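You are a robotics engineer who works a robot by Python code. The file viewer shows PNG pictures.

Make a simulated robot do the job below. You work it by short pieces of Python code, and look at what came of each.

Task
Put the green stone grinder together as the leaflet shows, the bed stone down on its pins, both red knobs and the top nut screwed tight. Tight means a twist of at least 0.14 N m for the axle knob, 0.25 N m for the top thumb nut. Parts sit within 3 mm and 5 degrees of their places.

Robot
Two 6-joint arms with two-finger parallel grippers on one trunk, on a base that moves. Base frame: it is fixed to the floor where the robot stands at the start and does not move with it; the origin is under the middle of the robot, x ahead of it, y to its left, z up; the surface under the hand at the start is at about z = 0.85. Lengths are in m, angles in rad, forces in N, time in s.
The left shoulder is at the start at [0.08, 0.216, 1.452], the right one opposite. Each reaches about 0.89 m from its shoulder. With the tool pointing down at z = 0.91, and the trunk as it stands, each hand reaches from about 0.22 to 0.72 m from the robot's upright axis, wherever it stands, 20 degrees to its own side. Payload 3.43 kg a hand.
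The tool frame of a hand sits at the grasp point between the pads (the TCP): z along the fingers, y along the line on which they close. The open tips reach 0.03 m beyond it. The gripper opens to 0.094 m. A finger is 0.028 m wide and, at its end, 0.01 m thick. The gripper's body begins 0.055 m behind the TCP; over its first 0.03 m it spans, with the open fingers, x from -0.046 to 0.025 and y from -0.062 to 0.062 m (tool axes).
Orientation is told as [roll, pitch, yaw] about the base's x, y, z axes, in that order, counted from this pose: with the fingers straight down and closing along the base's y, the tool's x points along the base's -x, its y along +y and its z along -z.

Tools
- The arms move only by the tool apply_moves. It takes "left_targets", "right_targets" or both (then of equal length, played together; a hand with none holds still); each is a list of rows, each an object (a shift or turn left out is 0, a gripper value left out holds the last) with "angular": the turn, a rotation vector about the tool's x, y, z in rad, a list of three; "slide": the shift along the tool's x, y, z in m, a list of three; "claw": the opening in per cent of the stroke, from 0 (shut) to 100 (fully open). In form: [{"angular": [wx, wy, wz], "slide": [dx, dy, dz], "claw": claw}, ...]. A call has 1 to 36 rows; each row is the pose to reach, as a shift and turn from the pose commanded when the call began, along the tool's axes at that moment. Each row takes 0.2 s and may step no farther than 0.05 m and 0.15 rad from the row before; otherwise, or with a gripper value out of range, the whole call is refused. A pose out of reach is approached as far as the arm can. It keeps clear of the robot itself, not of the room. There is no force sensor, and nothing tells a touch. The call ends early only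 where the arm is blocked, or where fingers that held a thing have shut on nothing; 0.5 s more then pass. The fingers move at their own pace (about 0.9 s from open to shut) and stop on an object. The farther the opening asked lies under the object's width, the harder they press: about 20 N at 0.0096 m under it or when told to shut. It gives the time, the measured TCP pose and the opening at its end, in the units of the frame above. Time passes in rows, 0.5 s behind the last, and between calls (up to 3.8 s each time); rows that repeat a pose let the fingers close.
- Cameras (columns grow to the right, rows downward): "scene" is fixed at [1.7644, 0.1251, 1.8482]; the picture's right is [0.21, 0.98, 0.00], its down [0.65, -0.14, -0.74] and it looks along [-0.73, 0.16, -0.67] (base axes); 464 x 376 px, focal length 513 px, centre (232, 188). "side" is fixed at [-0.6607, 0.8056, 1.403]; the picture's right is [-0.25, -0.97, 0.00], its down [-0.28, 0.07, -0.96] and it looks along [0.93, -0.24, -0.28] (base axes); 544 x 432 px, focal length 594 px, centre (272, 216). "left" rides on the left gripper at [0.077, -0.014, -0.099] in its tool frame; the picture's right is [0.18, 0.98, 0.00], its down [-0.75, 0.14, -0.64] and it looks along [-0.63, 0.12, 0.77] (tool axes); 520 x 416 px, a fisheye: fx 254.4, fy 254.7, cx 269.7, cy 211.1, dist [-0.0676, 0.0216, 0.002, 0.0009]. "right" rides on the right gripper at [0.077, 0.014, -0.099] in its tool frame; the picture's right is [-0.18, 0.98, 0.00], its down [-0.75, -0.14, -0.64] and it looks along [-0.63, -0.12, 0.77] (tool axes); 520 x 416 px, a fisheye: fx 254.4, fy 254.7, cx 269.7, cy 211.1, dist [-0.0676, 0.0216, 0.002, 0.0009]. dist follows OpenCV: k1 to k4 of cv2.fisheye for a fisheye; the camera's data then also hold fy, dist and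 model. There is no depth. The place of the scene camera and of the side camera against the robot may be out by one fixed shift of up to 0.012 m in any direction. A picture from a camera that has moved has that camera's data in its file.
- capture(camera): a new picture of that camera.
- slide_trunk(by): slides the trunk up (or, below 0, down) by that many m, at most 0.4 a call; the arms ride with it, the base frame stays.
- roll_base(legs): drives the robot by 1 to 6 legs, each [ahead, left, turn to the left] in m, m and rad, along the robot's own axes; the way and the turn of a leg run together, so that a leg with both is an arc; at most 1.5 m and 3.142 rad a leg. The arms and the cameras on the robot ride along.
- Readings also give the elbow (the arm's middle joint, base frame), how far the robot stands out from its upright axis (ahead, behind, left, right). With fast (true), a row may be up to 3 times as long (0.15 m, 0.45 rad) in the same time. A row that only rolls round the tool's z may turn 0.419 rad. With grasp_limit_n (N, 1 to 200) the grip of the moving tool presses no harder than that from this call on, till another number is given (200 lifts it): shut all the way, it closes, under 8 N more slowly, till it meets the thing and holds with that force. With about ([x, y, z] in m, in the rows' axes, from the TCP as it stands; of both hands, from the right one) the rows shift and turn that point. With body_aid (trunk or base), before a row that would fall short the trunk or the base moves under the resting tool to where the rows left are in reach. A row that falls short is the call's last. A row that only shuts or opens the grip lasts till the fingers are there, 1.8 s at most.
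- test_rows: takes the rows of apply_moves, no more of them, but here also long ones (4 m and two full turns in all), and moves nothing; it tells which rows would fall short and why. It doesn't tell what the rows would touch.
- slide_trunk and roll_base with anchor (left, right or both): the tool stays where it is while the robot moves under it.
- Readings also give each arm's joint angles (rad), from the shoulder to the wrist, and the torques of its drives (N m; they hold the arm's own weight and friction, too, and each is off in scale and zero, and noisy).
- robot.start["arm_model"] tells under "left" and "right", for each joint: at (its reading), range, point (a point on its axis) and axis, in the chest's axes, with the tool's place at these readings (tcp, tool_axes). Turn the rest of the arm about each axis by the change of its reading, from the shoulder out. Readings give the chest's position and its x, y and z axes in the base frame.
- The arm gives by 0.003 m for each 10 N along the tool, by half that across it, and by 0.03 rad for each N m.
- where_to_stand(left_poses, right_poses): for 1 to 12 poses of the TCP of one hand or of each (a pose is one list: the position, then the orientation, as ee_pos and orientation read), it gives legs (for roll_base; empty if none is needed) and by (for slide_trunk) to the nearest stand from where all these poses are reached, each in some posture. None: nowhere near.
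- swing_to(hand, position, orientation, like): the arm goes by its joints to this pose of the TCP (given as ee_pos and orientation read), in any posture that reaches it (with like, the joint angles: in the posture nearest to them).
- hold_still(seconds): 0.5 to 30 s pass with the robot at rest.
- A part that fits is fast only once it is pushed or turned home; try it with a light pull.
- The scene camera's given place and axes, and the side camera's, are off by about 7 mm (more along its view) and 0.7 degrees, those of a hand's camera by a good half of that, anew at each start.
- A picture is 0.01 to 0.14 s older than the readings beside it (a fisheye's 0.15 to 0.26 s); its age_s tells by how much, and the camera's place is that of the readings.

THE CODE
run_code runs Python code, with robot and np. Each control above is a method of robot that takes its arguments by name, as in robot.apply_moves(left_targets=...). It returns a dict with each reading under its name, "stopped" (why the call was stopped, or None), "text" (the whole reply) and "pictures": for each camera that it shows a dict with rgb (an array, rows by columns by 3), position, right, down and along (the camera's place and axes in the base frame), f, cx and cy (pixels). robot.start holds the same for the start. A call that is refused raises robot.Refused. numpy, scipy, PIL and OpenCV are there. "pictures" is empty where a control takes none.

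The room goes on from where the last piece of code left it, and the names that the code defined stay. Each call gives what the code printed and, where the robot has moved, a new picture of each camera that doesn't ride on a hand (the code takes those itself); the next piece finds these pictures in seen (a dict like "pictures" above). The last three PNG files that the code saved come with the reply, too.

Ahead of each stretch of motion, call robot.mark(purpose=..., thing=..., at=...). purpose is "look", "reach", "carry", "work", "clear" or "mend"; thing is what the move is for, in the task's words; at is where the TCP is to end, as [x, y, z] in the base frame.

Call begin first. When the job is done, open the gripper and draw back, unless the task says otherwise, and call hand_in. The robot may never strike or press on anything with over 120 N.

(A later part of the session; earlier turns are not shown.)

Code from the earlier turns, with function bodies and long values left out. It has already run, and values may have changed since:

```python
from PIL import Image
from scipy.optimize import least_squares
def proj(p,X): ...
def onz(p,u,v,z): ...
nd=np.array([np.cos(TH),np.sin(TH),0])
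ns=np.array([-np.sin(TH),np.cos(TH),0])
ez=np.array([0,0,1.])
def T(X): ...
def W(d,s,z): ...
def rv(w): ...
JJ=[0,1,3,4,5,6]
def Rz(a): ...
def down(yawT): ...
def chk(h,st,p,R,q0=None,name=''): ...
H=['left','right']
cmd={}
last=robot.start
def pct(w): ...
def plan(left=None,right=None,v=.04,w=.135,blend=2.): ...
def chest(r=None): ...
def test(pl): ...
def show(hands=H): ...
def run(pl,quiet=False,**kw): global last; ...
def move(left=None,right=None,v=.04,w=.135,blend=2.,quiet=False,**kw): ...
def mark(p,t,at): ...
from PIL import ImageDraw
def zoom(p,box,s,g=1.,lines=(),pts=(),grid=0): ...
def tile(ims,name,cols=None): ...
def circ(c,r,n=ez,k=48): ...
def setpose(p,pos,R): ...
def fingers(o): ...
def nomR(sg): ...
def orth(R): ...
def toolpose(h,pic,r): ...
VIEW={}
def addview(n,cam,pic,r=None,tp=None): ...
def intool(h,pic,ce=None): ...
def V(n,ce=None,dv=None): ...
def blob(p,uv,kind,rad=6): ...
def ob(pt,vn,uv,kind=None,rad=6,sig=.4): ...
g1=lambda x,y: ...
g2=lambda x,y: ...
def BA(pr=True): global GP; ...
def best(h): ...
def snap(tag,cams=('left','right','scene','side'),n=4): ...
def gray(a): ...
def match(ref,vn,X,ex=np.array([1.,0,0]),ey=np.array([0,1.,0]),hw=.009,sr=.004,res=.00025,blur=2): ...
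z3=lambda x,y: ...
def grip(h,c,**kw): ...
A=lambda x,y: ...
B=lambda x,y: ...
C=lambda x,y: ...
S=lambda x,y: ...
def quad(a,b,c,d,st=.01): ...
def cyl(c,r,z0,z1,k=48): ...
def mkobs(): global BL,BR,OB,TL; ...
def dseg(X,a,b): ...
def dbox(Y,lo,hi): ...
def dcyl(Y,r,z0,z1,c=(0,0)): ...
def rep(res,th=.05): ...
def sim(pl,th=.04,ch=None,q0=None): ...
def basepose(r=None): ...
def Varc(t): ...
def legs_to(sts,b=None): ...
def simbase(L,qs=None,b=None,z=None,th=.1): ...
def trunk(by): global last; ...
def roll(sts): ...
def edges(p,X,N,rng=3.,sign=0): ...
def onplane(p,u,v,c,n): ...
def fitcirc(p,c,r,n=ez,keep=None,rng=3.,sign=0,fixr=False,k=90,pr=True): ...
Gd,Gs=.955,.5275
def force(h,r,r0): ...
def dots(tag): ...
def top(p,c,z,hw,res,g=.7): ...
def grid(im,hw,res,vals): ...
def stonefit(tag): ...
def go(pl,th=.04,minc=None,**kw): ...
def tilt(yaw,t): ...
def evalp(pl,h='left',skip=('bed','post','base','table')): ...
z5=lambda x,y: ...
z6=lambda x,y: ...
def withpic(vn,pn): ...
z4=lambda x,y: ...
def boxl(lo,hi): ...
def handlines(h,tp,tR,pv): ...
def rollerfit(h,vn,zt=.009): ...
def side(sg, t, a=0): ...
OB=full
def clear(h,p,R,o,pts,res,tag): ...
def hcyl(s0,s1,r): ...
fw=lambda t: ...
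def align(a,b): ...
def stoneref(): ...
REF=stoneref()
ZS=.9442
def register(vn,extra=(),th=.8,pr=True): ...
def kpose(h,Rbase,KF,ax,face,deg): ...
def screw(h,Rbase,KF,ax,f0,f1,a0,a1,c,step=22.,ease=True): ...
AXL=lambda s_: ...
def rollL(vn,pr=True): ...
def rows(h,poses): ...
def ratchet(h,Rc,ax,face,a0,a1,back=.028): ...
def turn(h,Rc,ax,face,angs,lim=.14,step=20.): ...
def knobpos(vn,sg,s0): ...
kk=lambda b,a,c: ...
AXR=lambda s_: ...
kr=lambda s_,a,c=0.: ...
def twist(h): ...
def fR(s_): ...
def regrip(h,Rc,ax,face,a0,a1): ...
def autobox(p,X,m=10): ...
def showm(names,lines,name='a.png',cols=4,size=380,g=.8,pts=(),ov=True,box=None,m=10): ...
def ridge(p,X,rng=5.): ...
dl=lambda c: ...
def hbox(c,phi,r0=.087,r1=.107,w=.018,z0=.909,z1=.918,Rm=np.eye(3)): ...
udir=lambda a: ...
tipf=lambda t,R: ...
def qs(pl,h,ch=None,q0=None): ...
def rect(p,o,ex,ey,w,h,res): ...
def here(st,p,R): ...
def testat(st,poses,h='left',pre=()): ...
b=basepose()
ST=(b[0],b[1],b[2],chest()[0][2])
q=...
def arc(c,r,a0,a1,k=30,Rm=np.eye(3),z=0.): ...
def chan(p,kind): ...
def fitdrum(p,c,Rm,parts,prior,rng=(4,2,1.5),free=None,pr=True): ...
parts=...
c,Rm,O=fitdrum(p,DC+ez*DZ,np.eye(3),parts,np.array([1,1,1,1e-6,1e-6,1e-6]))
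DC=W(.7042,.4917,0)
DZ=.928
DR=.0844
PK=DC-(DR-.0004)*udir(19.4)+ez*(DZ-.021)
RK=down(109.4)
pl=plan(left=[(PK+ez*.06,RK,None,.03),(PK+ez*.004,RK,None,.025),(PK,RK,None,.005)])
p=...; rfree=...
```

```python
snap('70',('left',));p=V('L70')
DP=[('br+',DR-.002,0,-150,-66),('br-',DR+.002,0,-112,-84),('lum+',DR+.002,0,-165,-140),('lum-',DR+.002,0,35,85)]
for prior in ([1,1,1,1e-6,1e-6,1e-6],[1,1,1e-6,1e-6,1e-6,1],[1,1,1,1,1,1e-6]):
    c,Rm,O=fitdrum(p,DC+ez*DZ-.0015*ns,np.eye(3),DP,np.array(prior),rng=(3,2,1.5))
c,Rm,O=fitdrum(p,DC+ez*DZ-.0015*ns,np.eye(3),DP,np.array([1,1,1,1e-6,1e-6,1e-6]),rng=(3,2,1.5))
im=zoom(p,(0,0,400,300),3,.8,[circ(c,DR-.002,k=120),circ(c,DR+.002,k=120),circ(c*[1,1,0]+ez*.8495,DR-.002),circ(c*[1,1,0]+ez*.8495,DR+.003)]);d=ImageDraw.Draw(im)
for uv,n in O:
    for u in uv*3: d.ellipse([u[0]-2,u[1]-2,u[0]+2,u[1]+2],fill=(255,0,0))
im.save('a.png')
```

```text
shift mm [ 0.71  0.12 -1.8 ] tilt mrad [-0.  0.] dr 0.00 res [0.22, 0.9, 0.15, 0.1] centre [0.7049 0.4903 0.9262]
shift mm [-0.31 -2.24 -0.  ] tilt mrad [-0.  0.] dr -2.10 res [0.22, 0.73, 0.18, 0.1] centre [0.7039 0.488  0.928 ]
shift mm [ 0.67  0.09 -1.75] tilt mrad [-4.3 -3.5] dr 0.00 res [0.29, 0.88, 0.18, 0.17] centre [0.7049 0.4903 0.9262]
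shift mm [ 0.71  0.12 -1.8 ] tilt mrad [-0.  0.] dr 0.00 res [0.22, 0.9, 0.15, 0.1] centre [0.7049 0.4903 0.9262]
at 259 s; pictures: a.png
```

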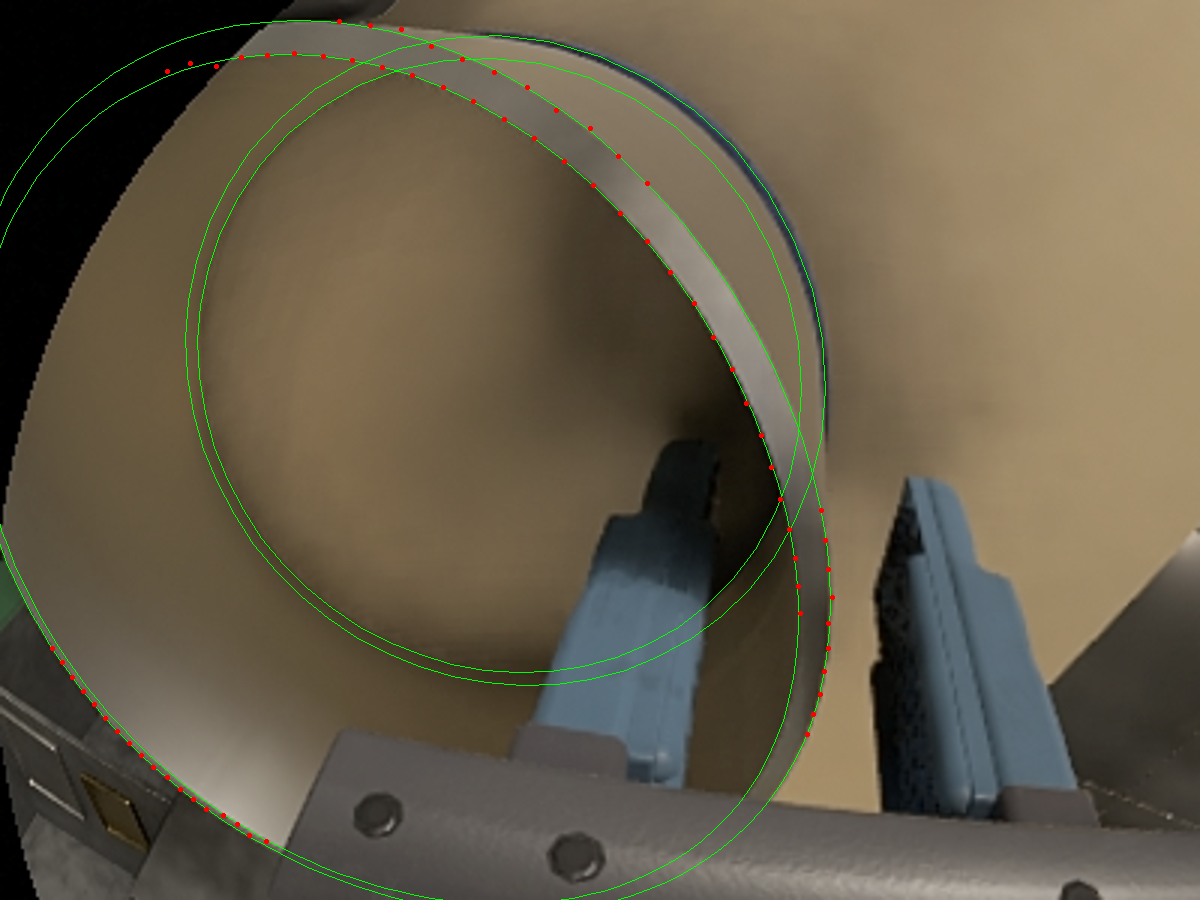

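```python
PK2=PK-.0015*udir(109.4)
run({'left':[(PK2,RK,30.),(PK2,RK,0.)]},grasp_limit_n=200);print(force('left',last,rfree))
snap('71',('left',))
c71,R71,O=fitdrum(V('L71'),c,np.eye(3),[('br+',DR-.002,0,-140,-70),('br-',DR+.002,0,-112,-84),('lum-',DR+.002,0,35,85)],np.array([1,1,1,1e-6,1e-6,1e-6]),rng=(3,2,1.5))
robot.mark(purpose='carry',thing='drum',at=[float(x) for x in W(Gd-DR,Gs,.987)])
if last['left_opening']<.008:
    move(left=[(PK2+ez*.01,None,None,.012),(W(.645,.478,.987),down(104),None,.03),(W(.6465,.479,.990),down(103.7),None,.003)],blend=1.4);print(force('left',last,rfree))
snap('72')
tile([Image.fromarray(V(n)['rgb']) for n in('L71','L72','R72')],'a.png')
```

```text
left T [0.6261 0.462  0.9055] meas-cmd mm [ 0.6 -0.3 -1.5] rot mrad [ 2.5  1.9 -3.9] open 0.0072 q [ 0.412 -0.211  1.799 -0.002 -1.59   1.789] tau [-0.06  4.29  6.49  0.02  0.   -0.01]
[ 0.7467  0.147  -0.7489]
shift mm [ 0.24 -0.38  0.9 ] tilt mrad [ 0. -0.] dr 0.00 res [0.11, 1.05, 0.12] centre [0.7051 0.4899 0.9271]
left T [0.6474 0.478  0.9889] meas-cmd mm [ 0.9 -1.  -1.1] rot mrad [-2.1  8.7 -3.4] open 0.0072 q [ 0.457 -0.134  1.99   0.    -1.864  1.646] tau [-0.1   7.54  7.54  0.    0.3   0.02]
[-1.3273 -0.154  -4.139 ]
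at 261 s; pictures: scene, side, a.png
```

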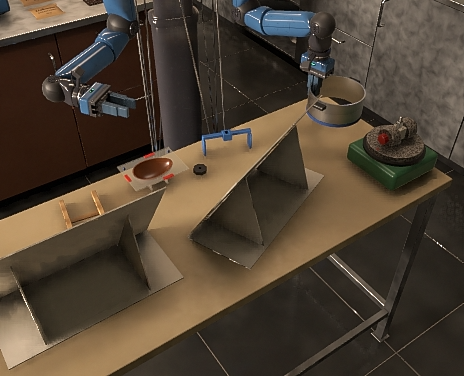

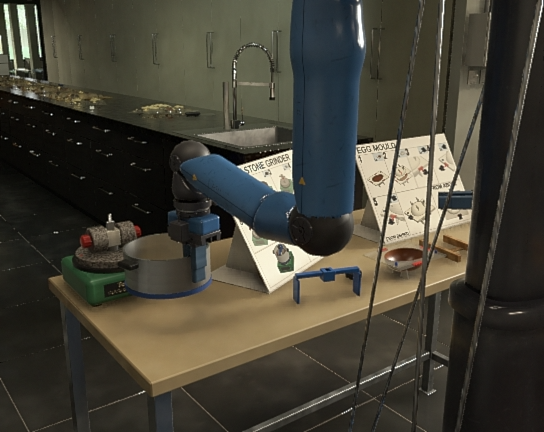

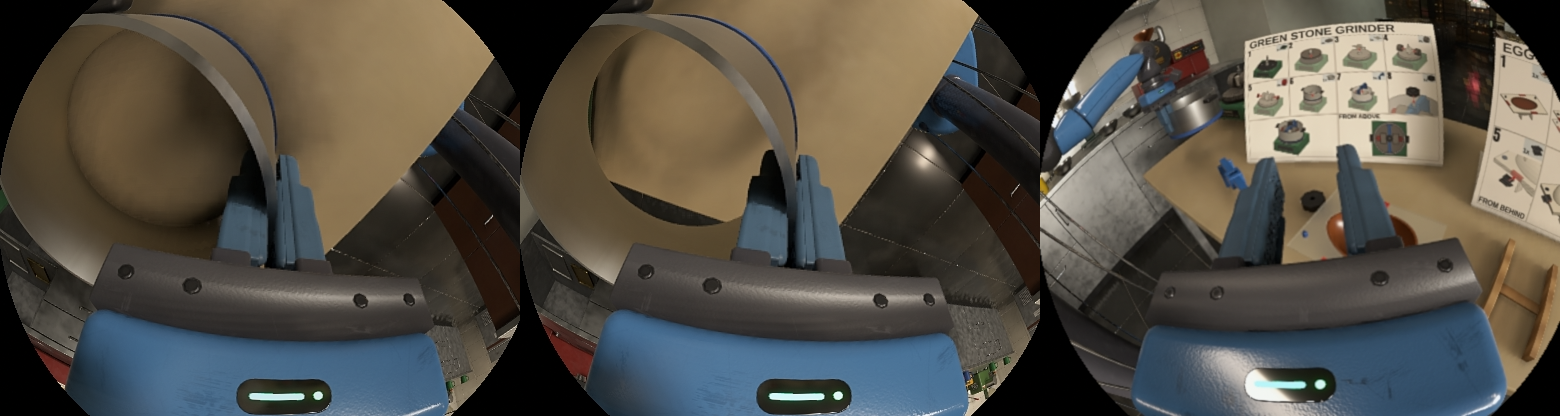

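```python
tp71,tR71=VIEW['L71']['tp'],VIEW['L71']['tR'];tp,tR=VIEW['L72']['tp'],VIEW['L72']['tR']
c0=tp+tR@tR71.T@(c71-tp71);Rm0=tR@tR71.T;p=V('L72')
DP2=[('br+',DR-.002,0,-140,-70),('lum-',DR+.002,0,35,85)]
c72,R72,O=fitdrum(p,c0,Rm0,DP2,np.array([.001,.001,.001,.03,.03,1e-6]),rng=(3,2,1.5))
for HD in (.076,.078,.080):
    c72,R72,O=fitdrum(p,c0,Rm0,DP2+[('lum+',DR-.002,-HD,60,135),('lum+',DR-.002,-HD,-5,25)],np.array([.001,.001,.001,.03,.03,1e-6]),rng=(3,2,1.5))
HD=.078;c72,R72,O=fitdrum(p,c0,Rm0,DP2+[('lum+',DR-.002,-HD,60,135),('lum+',DR-.002,-HD,-5,25)],np.array([.001,.001,.001,.03,.03,1e-6]),rng=(3,2,1.5))
im=zoom(p,(0,0,400,300),3,.8,[arc(c72,r,0,360,120,R72,z) for r,z in((DR-.002,0),(DR+.002,0),(DR-.002,-HD),(DR+.004,-HD))]);d=ImageDraw.Draw(im)
for uv,n in O:
    for u in uv*3: d.ellipse([u[0]-2,u[1]-2,u[0]+2,u[1]+2],fill=(255,0,0))
im.save('a.png')
print('axis',T(R72[:,2]),'in tool',tR.T@(c72-tp),tR.T@R72[:,2])
showm(['sc72','sd72','R72'],[arc(c72,r,0,360,120,R72,z) for r,z in((DR+.002,0),(DR+.004,-HD))]+hbox(c72,109.4,.086,.108,.018,-.019,-.009,R72),'b.png',cols=3,size=480)
```

```text
shift mm [ 0.72  0.16 -1.88] tilt mrad [12.3  0.6] dr -0.00 res [0.39, 0.15] centre [0.7289 0.4986 1.0078]
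shift mm [-0.4  -0.17 -0.49] tilt mrad [-12.8   7.6] dr -0.00 res [0.4, 1.26, 0.2, 0.28] centre [0.7278 0.4982 1.0092]
shift mm [-0.02 -0.02 -0.73] tilt mrad [1.4 3.7] dr 0.00 res [0.3, 0.09, 0.2, 0.31] centre [0.7282 0.4984 1.0089]
shift mm [ 0.75  0.25 -1.99] tilt mrad [21.   6.4] dr 0.00 res [0.3, 0.37, 0.16, 1.66] centre [0.7289 0.4987 1.0077]
shift mm [-0.02 -0.02 -0.73] tilt mrad [1.4 3.7] dr 0.00 res [0.3, 0.09, 0.2, 0.31] centre [0.7282 0.4984 1.0089]
axis [0.0118 0.0017 0.9999] in tool [-0.0008 -0.0835 -0.0207] [ 0.0011 -0.0024 -1.    ]
at 261 s; pictures: a.png, b.png
```

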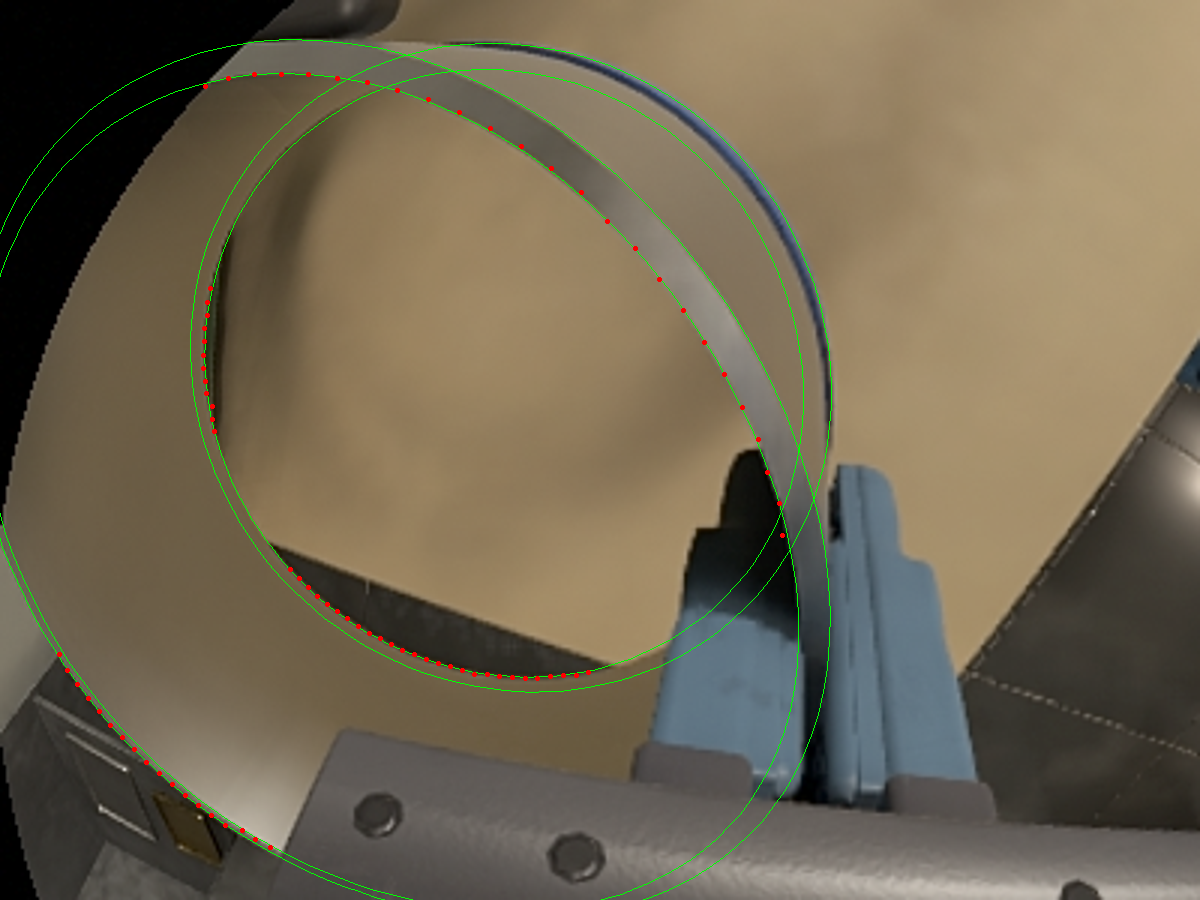

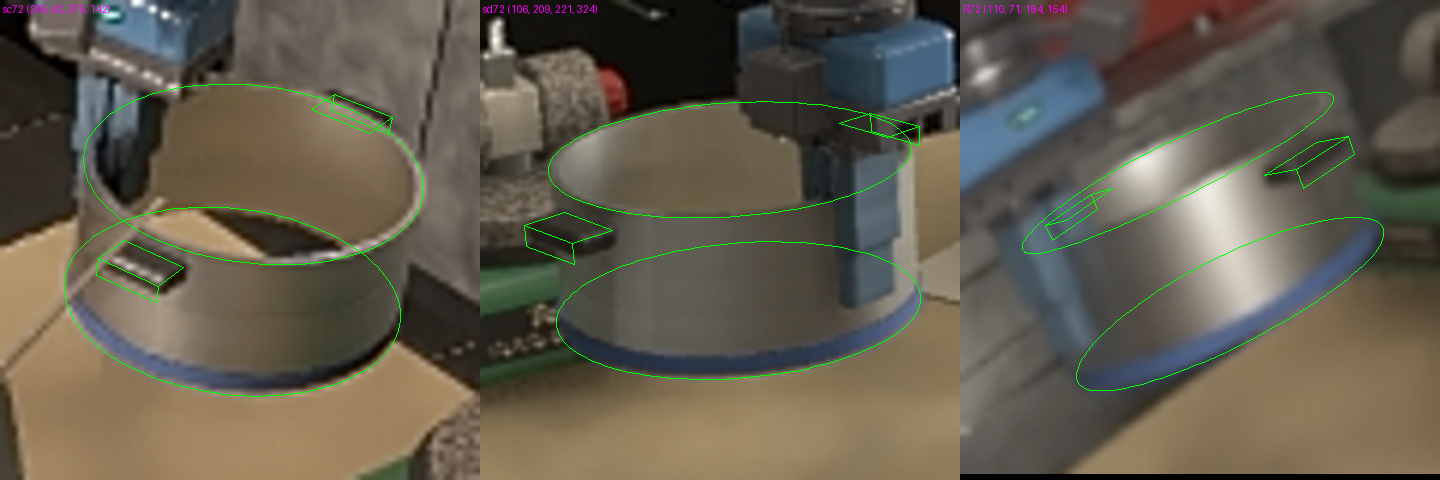

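```python
from scipy.spatial import cKDTree
DT=tR.T@(c72-tp);DRT=tR.T@R72;DB=DT-HD*DRT[:,2]
DPTS=np.vstack([arc(DT,r,0,360,240,DRT,z) for r,z in((DR-.002,-HD),(DR+.004,-HD),(DR-.002,-HD+.01),(DR-.002,-HD+.02),(DR-.002,-HD+.03),(DR+.002,0))]+hbox(DT,109.4,.086,.108,.018,-.019,-.009,DRT))
def heldclear(pl,PT,skip=(),th=.04,h='left'):
    out=[]
    for n,X in OB.items():
        if n in skip: continue
        tr=cKDTree(X);ds=[];ps=[(*cmd[h],0)]+pl[h]
        for i in range(len(ps)-1):
            A=PT@ps[i][1].T+ps[i][0];B=PT@ps[i+1][1].T+ps[i+1][0]
            ds.append(min(tr.query(A+(B-A)*t)[0].min() for t in np.linspace(0,1,7)))
        if min(ds)<th: out.append((n,round(float(min(ds)),4),int(np.argmin(ds))))
    print('held',out)
OB.pop('drum',None)
Rd=tipf(.6,down(90.1));pD=lambda z:W(Gd,Gs+.001,z)-Rd@DB
print(T(pD(.965)),np.degrees(np.arctan2(*T(Rd@DRT@udir(109.4))[1::-1])))
pl=plan(left=[(W(.70,.51,1.055),tipf(10,down(95)),None,.03),(W(.76,.528,1.077),tipf(12,down(90)),None,.03),(W(.82,.528,1.077),tipf(10,down(90)),None,.03),(pD(1.012),tipf(2,down(90)),None,.025),(pD(.967),Rd,None,.018),(pD(.964),Rd,None,.003)])
ok=go(pl,.04);heldclear(pl,DPTS);print(T(OB['post']).shape if 0 else OB['post'][:,2].max())
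```

```text
[0.8711 0.5275 1.0215] 90.3350994045882
sim left 15 rows, end q [ 0.48  0.51  1.24  0.   -1.74  1.39] worst margin 0.11 row 4 err 0.0000 dq 0.16
clearances: []
every row is in reach
held [('post', 0.0244, 7), ('base', 0.0343, 14), ('bed', 0.0195, 14), ('hub', 0.0194, 14), ('rollerL', 0.0228, 12), ('rollerR', 0.0245, 12), ('knobL', 0.01, 12), ('knobR', 0.0153, 12)]
1.027
at 261 s; pictures: scene, side
```

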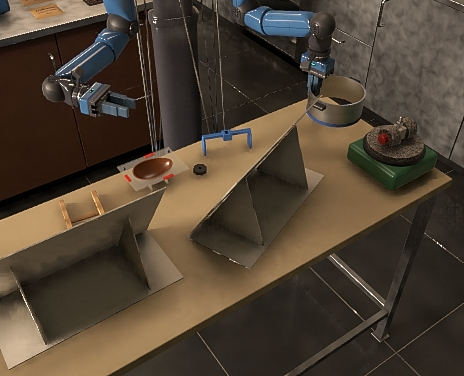

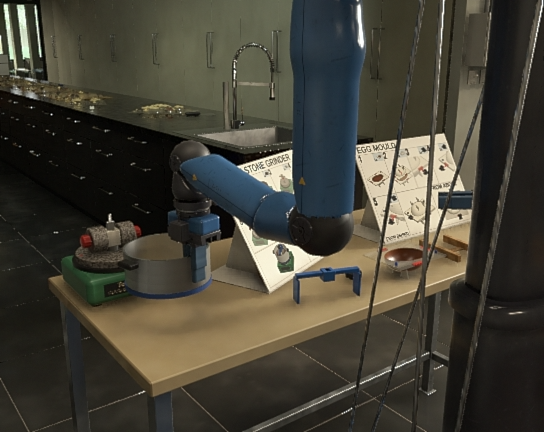

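```python
run(pl);rfree=last
snap('73');print(register('L73'))
p=V('L73');tp,tR=best('left');print('bottom centre',T(tp+tR@DB),'axis',T(tR@DRT[:,2]))
zoom(p,(0,0,400,300),3,.7,[arc(tp+tR@DT,r,0,360,120,tR@DRT,z) for r,z in((DR-.002,0),(DR-.002,-HD))]+[circ(W(Gd,Gs,ZS),.0805,k=120),circ(W(Gd,Gs,1.027),.004)]).save('a.png')
```

```text
left T [0.8701 0.5257 1.0183] meas-cmd mm [-0.9 -1.9 -2.2] rot mrad [ 0.  -1.5 -0. ] open 0.0072 q [ 0.48   0.504  1.243  0.    -1.735  1.389] tau [-0.24 19.04  7.94  0.08  0.34  0.01]
L73 7 pts, d [-0.31  1.84  0.41] [0.27 0.   0.11] res 0.07 TCP [0.871  0.5274 1.0192]
(array([0.6128, 0.8132, 1.0192]), array([[ 0.3725, -0.928 ,  0.0104],
       [-0.928 , -0.3725,  0.006 ],
       [-0.0017, -0.0119, -0.9999]]))
bottom centre [0.955  0.5285 0.9628] axis [-0.0094 -0.0029  1.    ]
at 265 s; pictures: scene, side, a.png
```

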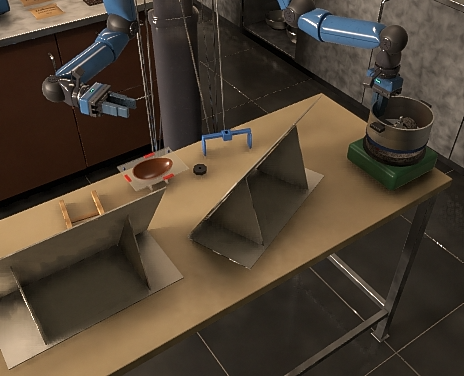

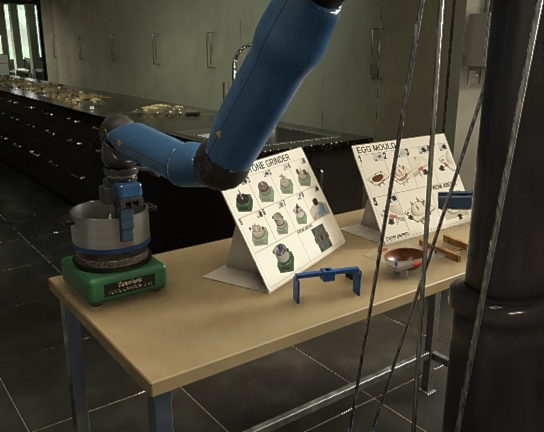

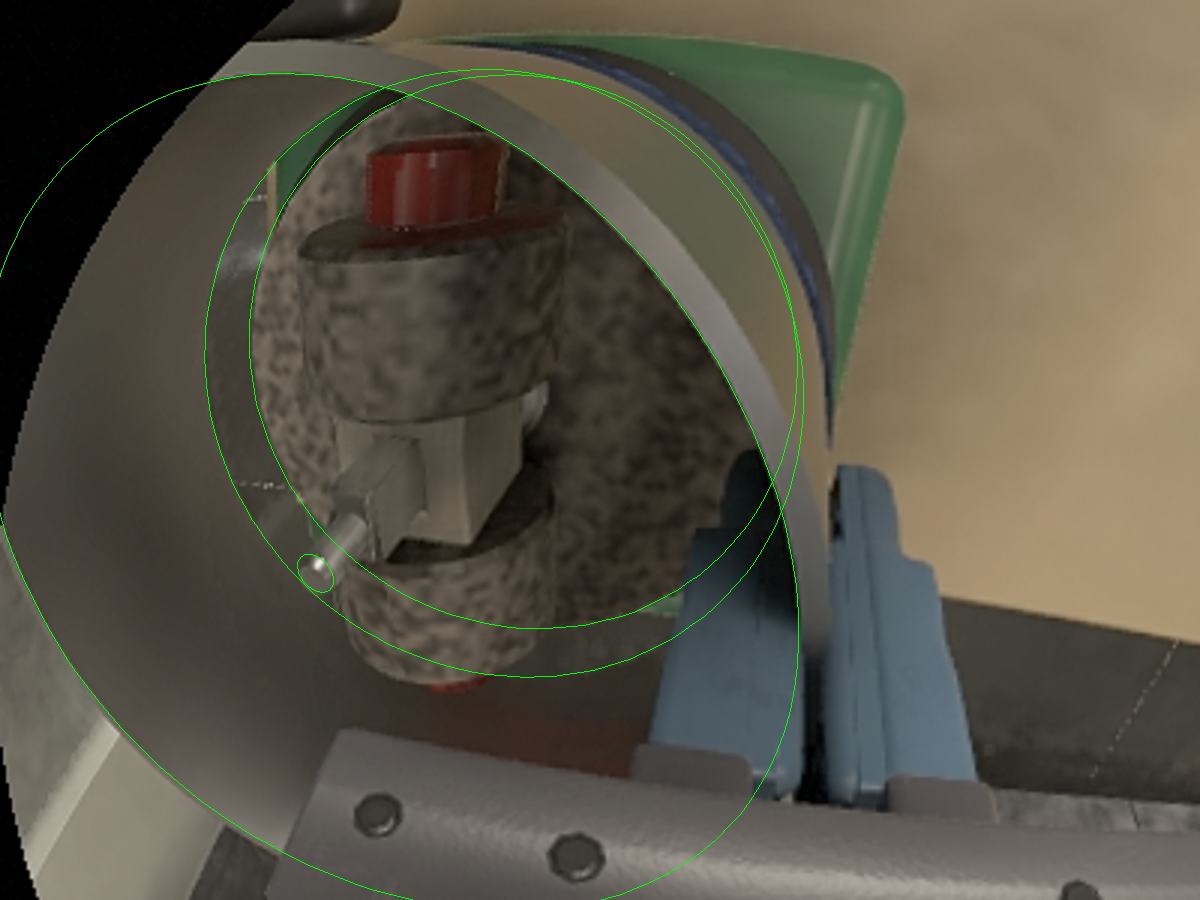

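```python
print(REF if isinstance(REF,str) else 'pic')
for vn in ('L24','L25','R32','R36'):
    try: register(vn);fitcirc(V(vn),W(Gd,Gs,ZS),.0805,keep=lambda u,v:(v<235 and not(180<u<360 and v>135)) and 5<u<512 and v>4,rng=2)
    except Exception as e: print(vn,e)
p=V('L73');cS=W(Gd,Gs,ZS)
for a0,a1 in ((-62,-35),(-20,35),(135,155)):
    X=arc(cS,.0805,a0,a1,14);uv,st=edges(chan(p,'br') if a0>-30 else p,X,(X-cS)/.08,2.5,1 if a0>-30 else -1);print(a0,a1,np.round([1e3*np.linalg.norm(onz(p,*q,ZS)-cS) for q in uv],1))
```

```text
pic
L24 35 pts, d [-0.31 -0.77 -0.44] [ 0.4  -0.01  8.66] res 0.07 TCP [0.9531 0.5262 1.0835]
  circle [0.6908 0.8441 0.9442] T [0.9549 0.5272 0.9442] r 0.0802 n 52 med res 0.19 mm
L25 26 pts, d [-0.23 -0.12 -0.26] [ 0.45  0.74 -1.53] res 0.10 TCP [0.9556 0.5293 0.9973]
  circle [0.6908 0.844  0.9442] T [0.9548 0.5271 0.9442] r 0.0800 n 60 med res 0.15 mm
R32 11 pts, d [-0.04  1.58 -1.  ] [-0.3  -0.17 -0.27] res 0.10 TCP [1.1405 0.4698 1.0611]
  circle [0.6909 0.8442 0.9442] T [0.955  0.5273 0.9442] r 0.0802 n 91 med res 0.45 mm
R36 21 pts, d [ 1.13  2.01 -0.42] [-0.23 -0.47 -0.18] res 0.07 TCP [1.0217 0.7884 1.0615]
  circle [0.691  0.8455 0.9442] T [0.9556 0.5284 0.9442] r 0.0795 n 91 med res 0.90 mm
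-62 -35 [80.2 79.7 79.7 79.8 79.6 79.9 79.6 79.5 79.3 79.4 79.5 79.7 79.1 79. ]
-20 35 [80.7 80.6 80.7 81.  81.4 81.  79.8 81.3 81.3 82.3 80.8 77.  83.  79.4]
135 155 [81.4 81.9 78.4 78.2 78.2 81.8 82.4 79.4 80.2 79.6 80.1 82.6 81.6 78.4]
at 265 s; pictures: none, as the robot has not moved
```

```python
tp,tR=best('left');bc=tp+tR@DB;ax_=tR@DRT[:,2];dR=rv(.85*np.cross(ax_,ez))
Rd2=Rz(np.radians(-.3))@dR@cmd['left'][1];cb=cmd['left'][0]+cmd['left'][1]@DB;offD=cb-bc;print(T(offD))
pD=lambda z:W(.9549,.5274,z)+offD-Rd2@DB
move(left=[(pD(.952),Rd2,None,.007),(pD(.939),Rd2,None,.005)],blend=1.)
print(force('left',last,rfree))
snap('74');register('L74')
p=V('L74');tp,tR=best('left');print('bottom centre',T(tp+tR@DB),'axis',T(tR@DRT[:,2]))
dls=lambda tp,tR:[arc(tp+tR@DT,r,0,360,120,tR@DRT,z) for r,z in((DR-.002,0),(DR-.002,-HD))]
tile([zoom(p,(0,0,320,260),2.6,.7,dls(tp,tR)),zoom(V('sd74'),(55,195,175,315),5.6,.7)],'a.png')
```

```text
[0.     0.     0.0012]
left T [0.8711 0.526  0.9965] meas-cmd mm [-0.3 -1.  -0.8] rot mrad [ 1.4 -7.5 -0.8] open 0.0072 q [ 0.478  0.506  1.169  0.002 -1.665  1.384] tau [-1.17 17.64  7.44  0.54  0.02 -0.08]
[1.2135 2.1969 0.8255]
L74 4 pts, d [-0.47  0.14  0.76] [ 0.07 -0.    0.2 ] res 0.19 TCP [0.8714 0.5263 0.9975]
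bottom centre [0.9553 0.5269 0.941 ] axis [-0.008  -0.0004  1.    ]
at 267 s; pictures: scene, side, a.png
```

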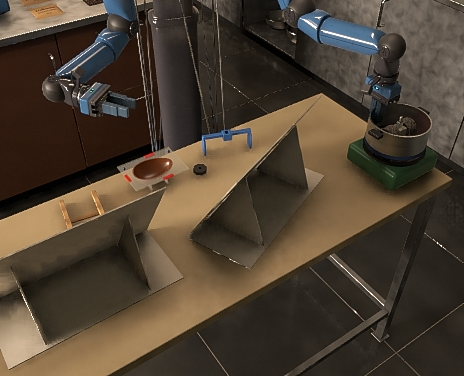

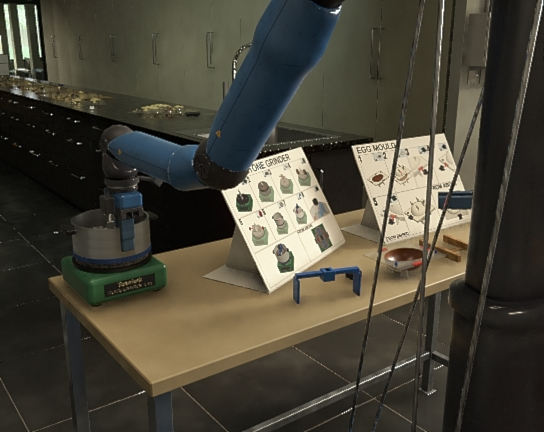

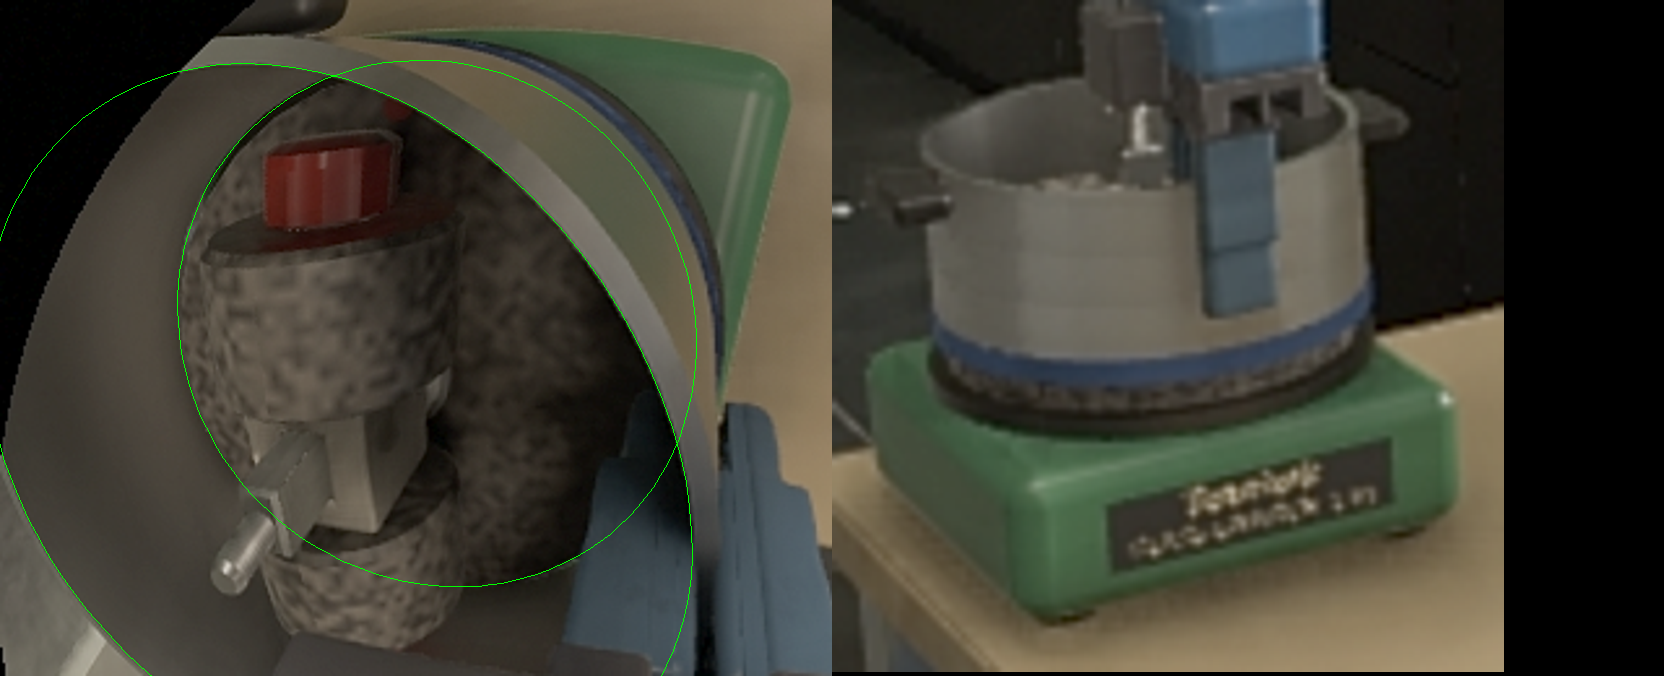

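```python
for vn in ('L72','L73','L74'):
    v=VIEW[vn];tp=v['tp']+v['d'][:3];tR=rv(v['d'][3:])@v['tR'];p=V(vn)
    parts=[('br+',DR-.002,0,-140,-70),('lum0',DR+.002,0,35,85),('br+',DR+.003,-HD+.008,-135,-100)]
    c_,R_,O=fitdrum(p,tp+tR@DT,tR@DRT,parts,np.array([1e-6]*6),rng=(3,),pr=False)
    print(vn,[np.round(np.array([np.median(x) for x in np.array_split(((uv-proj(p,arc(c_,pt[1],pt[3],pt[4],len(uv),R_,pt[2])))*n).sum(1),3)]),2) for pt,(uv,n) in zip(parts,O)])
tile([zoom(V(n),(60,0,220,130),5,.55) for n in('L73','L74')]+[zoom(V('sc74'),(350,90,450,175),7.5,.55),zoom(V('sd74'),(60,215,170,300),7.2,.55)],'a.png',2)
for i in range(3):
    r=robot.capture(camera='left');print(np.array(r.get('left_joint torques',[0]*7))[JJ])
```

```text
L72 [array([-0.2 ,  0.8 , -0.15]), array([-0.  , -0.  , -0.65]), array([-0.4 , -0.5 , -0.55])]
L73 [array([-0.3 , -0.55, -0.25]), array([-2.05, -0.25, -0.05]), array([-0.5 , -0.7 , -0.85])]
L74 [array([-0.3 , -0.7 , -0.35]), array([-1.7,  0.2,  0.3]), array([-0.9 , -1.25, -1.25])]
[0 0 0 0 0 0]
[0 0 0 0 0 0]
[0 0 0 0 0 0]
at 267 s; pictures: a.png
```

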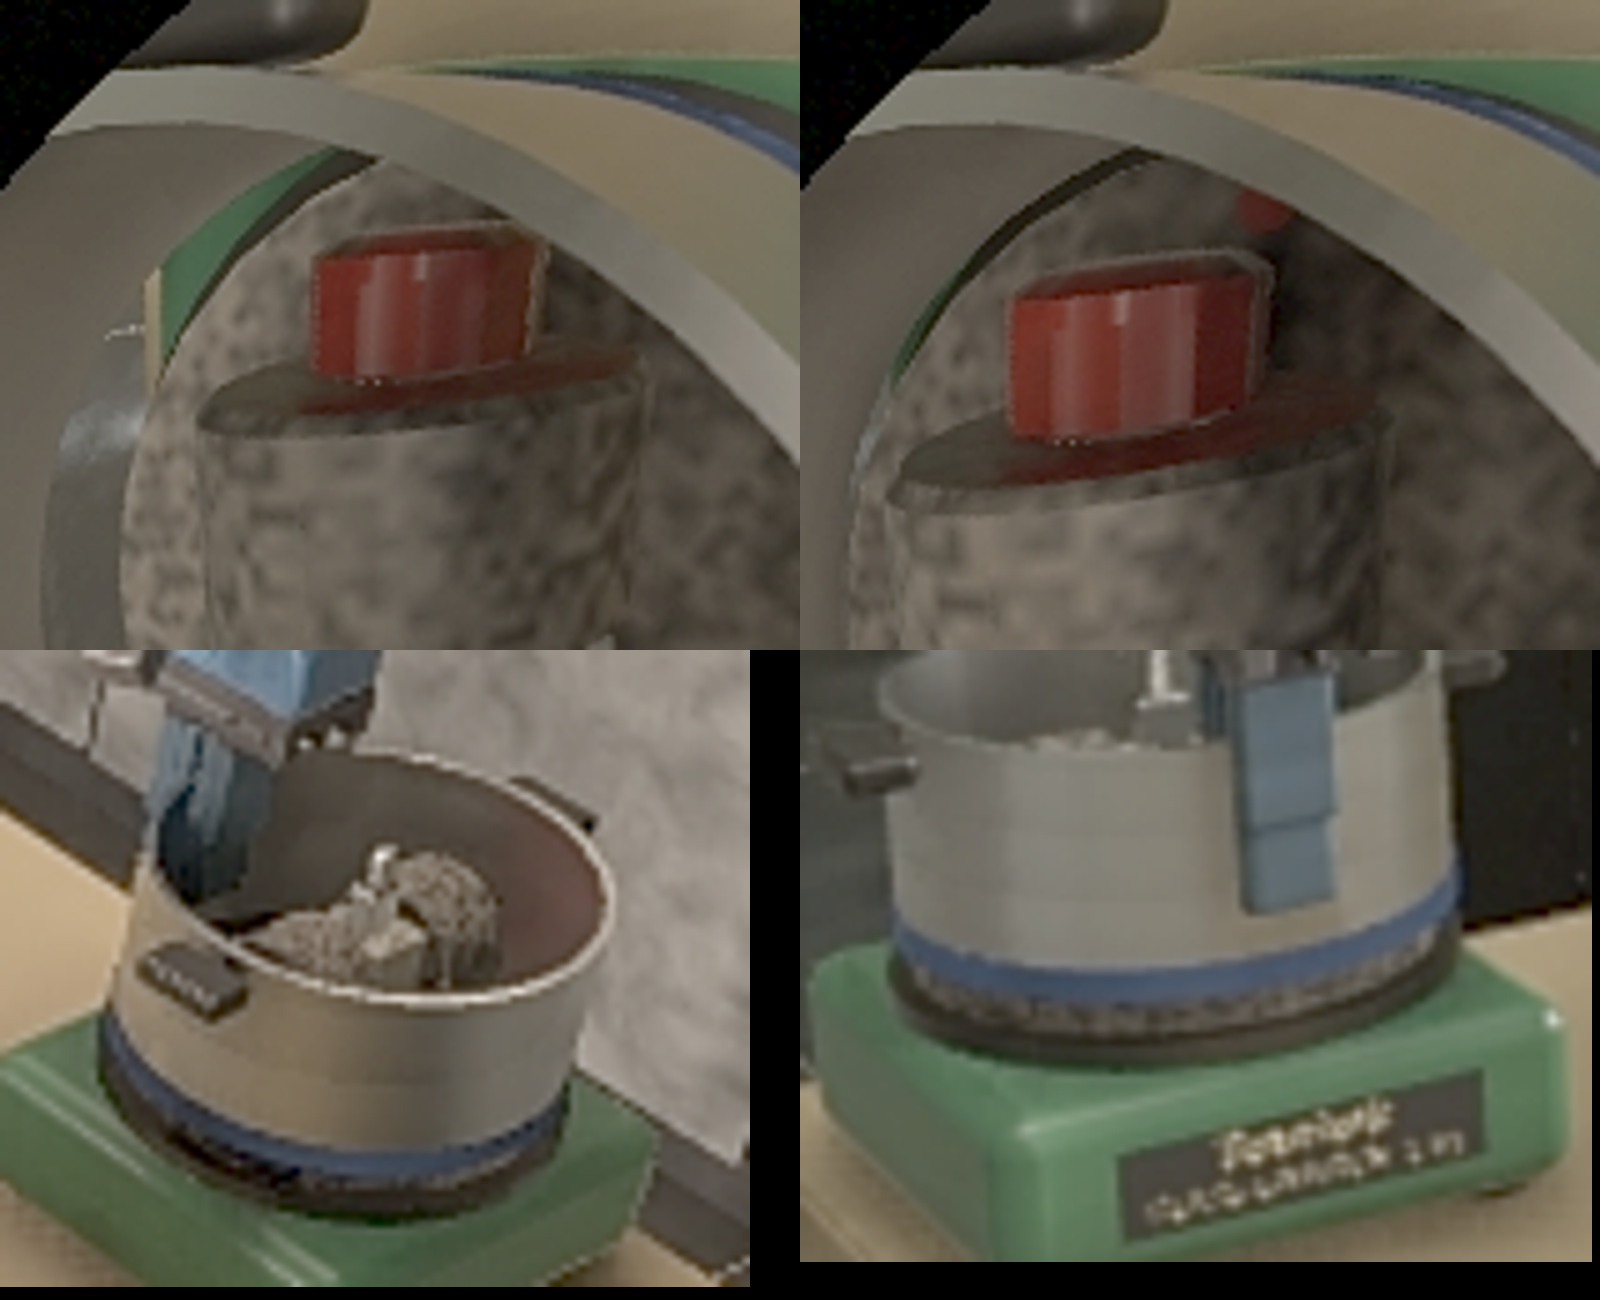

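```python
offD=offD+W(.0002,.0007,0)
move(left=[(pD(.932),Rd2,None,.003)],blend=.6);print(force('left',last,rfree))
F=force('left',last,rfree)
if F[2]<6:
    move(left=[(pD(.927),Rd2,None,.003)],blend=.6);print(force('left',last,rfree))
snap('75');register('L75')
p=V('L75');tp,tR=best('left');print('bottom centre',T(tp+tR@DB),'axis',T(tR@DRT[:,2]))
tile([zoom(p,(0,0,320,260),2.4,.7,dls(tp,tR)),zoom(V('sd75'),(60,215,170,300),7.2,.55),zoom(V('sc75'),(350,90,450,175),7.5,.55)],'a.png',2)
```

```text
left T [0.8721 0.5258 0.9901] meas-cmd mm [ 0.5 -1.9 -0.2] rot mrad [-2.6 -1.5 -3.8] open 0.0073 q [ 0.482  0.515  1.131  0.007 -1.644  1.381] tau [-0.86 19.8   7.78  0.3   0.44 -0.05]
[-0.7902  1.0059 -0.0091]
left T [0.8729 0.5272 0.9847] meas-cmd mm [ 1.3 -0.5 -0.6] rot mrad [-5.6 -2.5 -2.8] open 0.0073 q [ 0.482  0.515  1.117  0.009 -1.628  1.379] tau [-0.11 18.67  7.92  0.33  0.47 -0.04]
[-0.6329  0.1923  0.8746]
L75 3 pts, d [-0.94  0.13  1.05] [0.08 0.07 0.27] res 0.17 TCP [0.8722 0.5271 0.9856]
bottom centre [0.9558 0.5272 0.9286] axis [-0.0024  0.0062  1.    ]
at 269 s; pictures: scene, side, a.png
```

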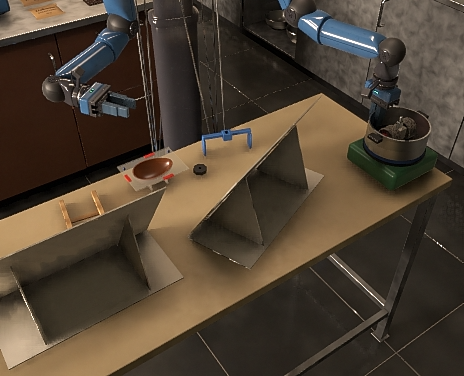

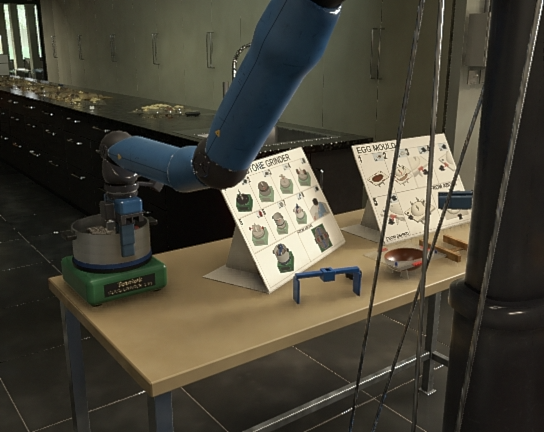

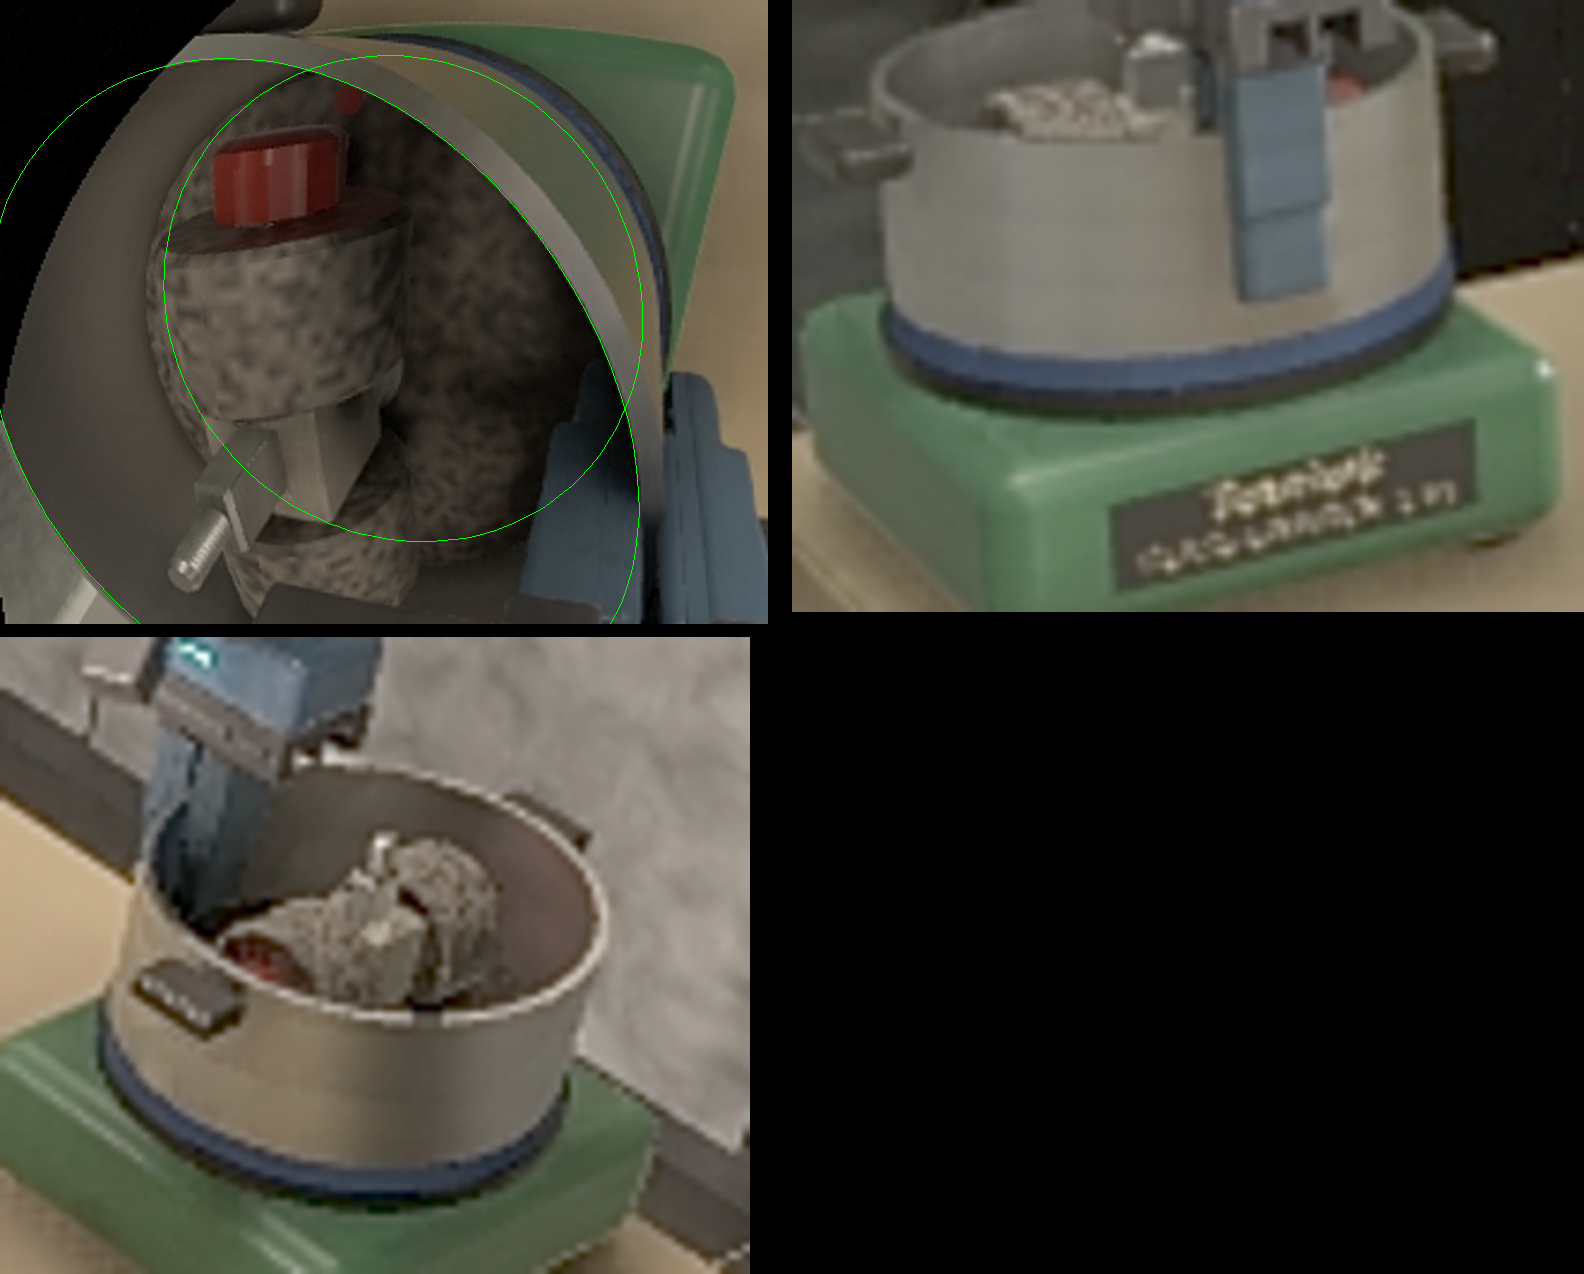

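```python
robot.mark(purpose='work',thing='drum',at=[float(x) for x in pD(.9235)])
move(left=[(pD(.9235),Rd2,None,.003)],blend=.6);print(force('left',last,rfree))
snap('76');register('L76')
p=V('L76');tp,tR=best('left');print('bottom centre',T(tp+tR@DB),'axis',T(tR@DRT[:,2]),'handles',np.degrees(np.arctan2(*T(tR@DRT@udir(109.4))[1::-1])))
tile([zoom(p,(0,0,320,260),2.4,.7,dls(tp,tR)),zoom(V('sd76'),(60,215,170,300),7.2,.55)],'a.png',2)
```

```text
left T [0.8729 0.5275 0.9844] meas-cmd mm [ 1.3 -0.2  2.6] rot mrad [-6.6 -2.5 -0.8] open 0.0073 q [ 0.483  0.52   1.105  0.009 -1.621  1.379] tau [-0.46 15.58  5.27  0.05  0.48 -0.03]
[-0.844   0.08    8.0749]
L76 3 pts, d [-0.96 -0.11 -0.57] [-0.04  0.19  0.11] res 0.16 TCP [0.8722 0.5271 0.9837]
bottom centre [0.9558 0.5272 0.9268] axis [-0.0028  0.0073  1.    ] handles 90.05135792062373
at 269 s; pictures: scene, side, a.png
```

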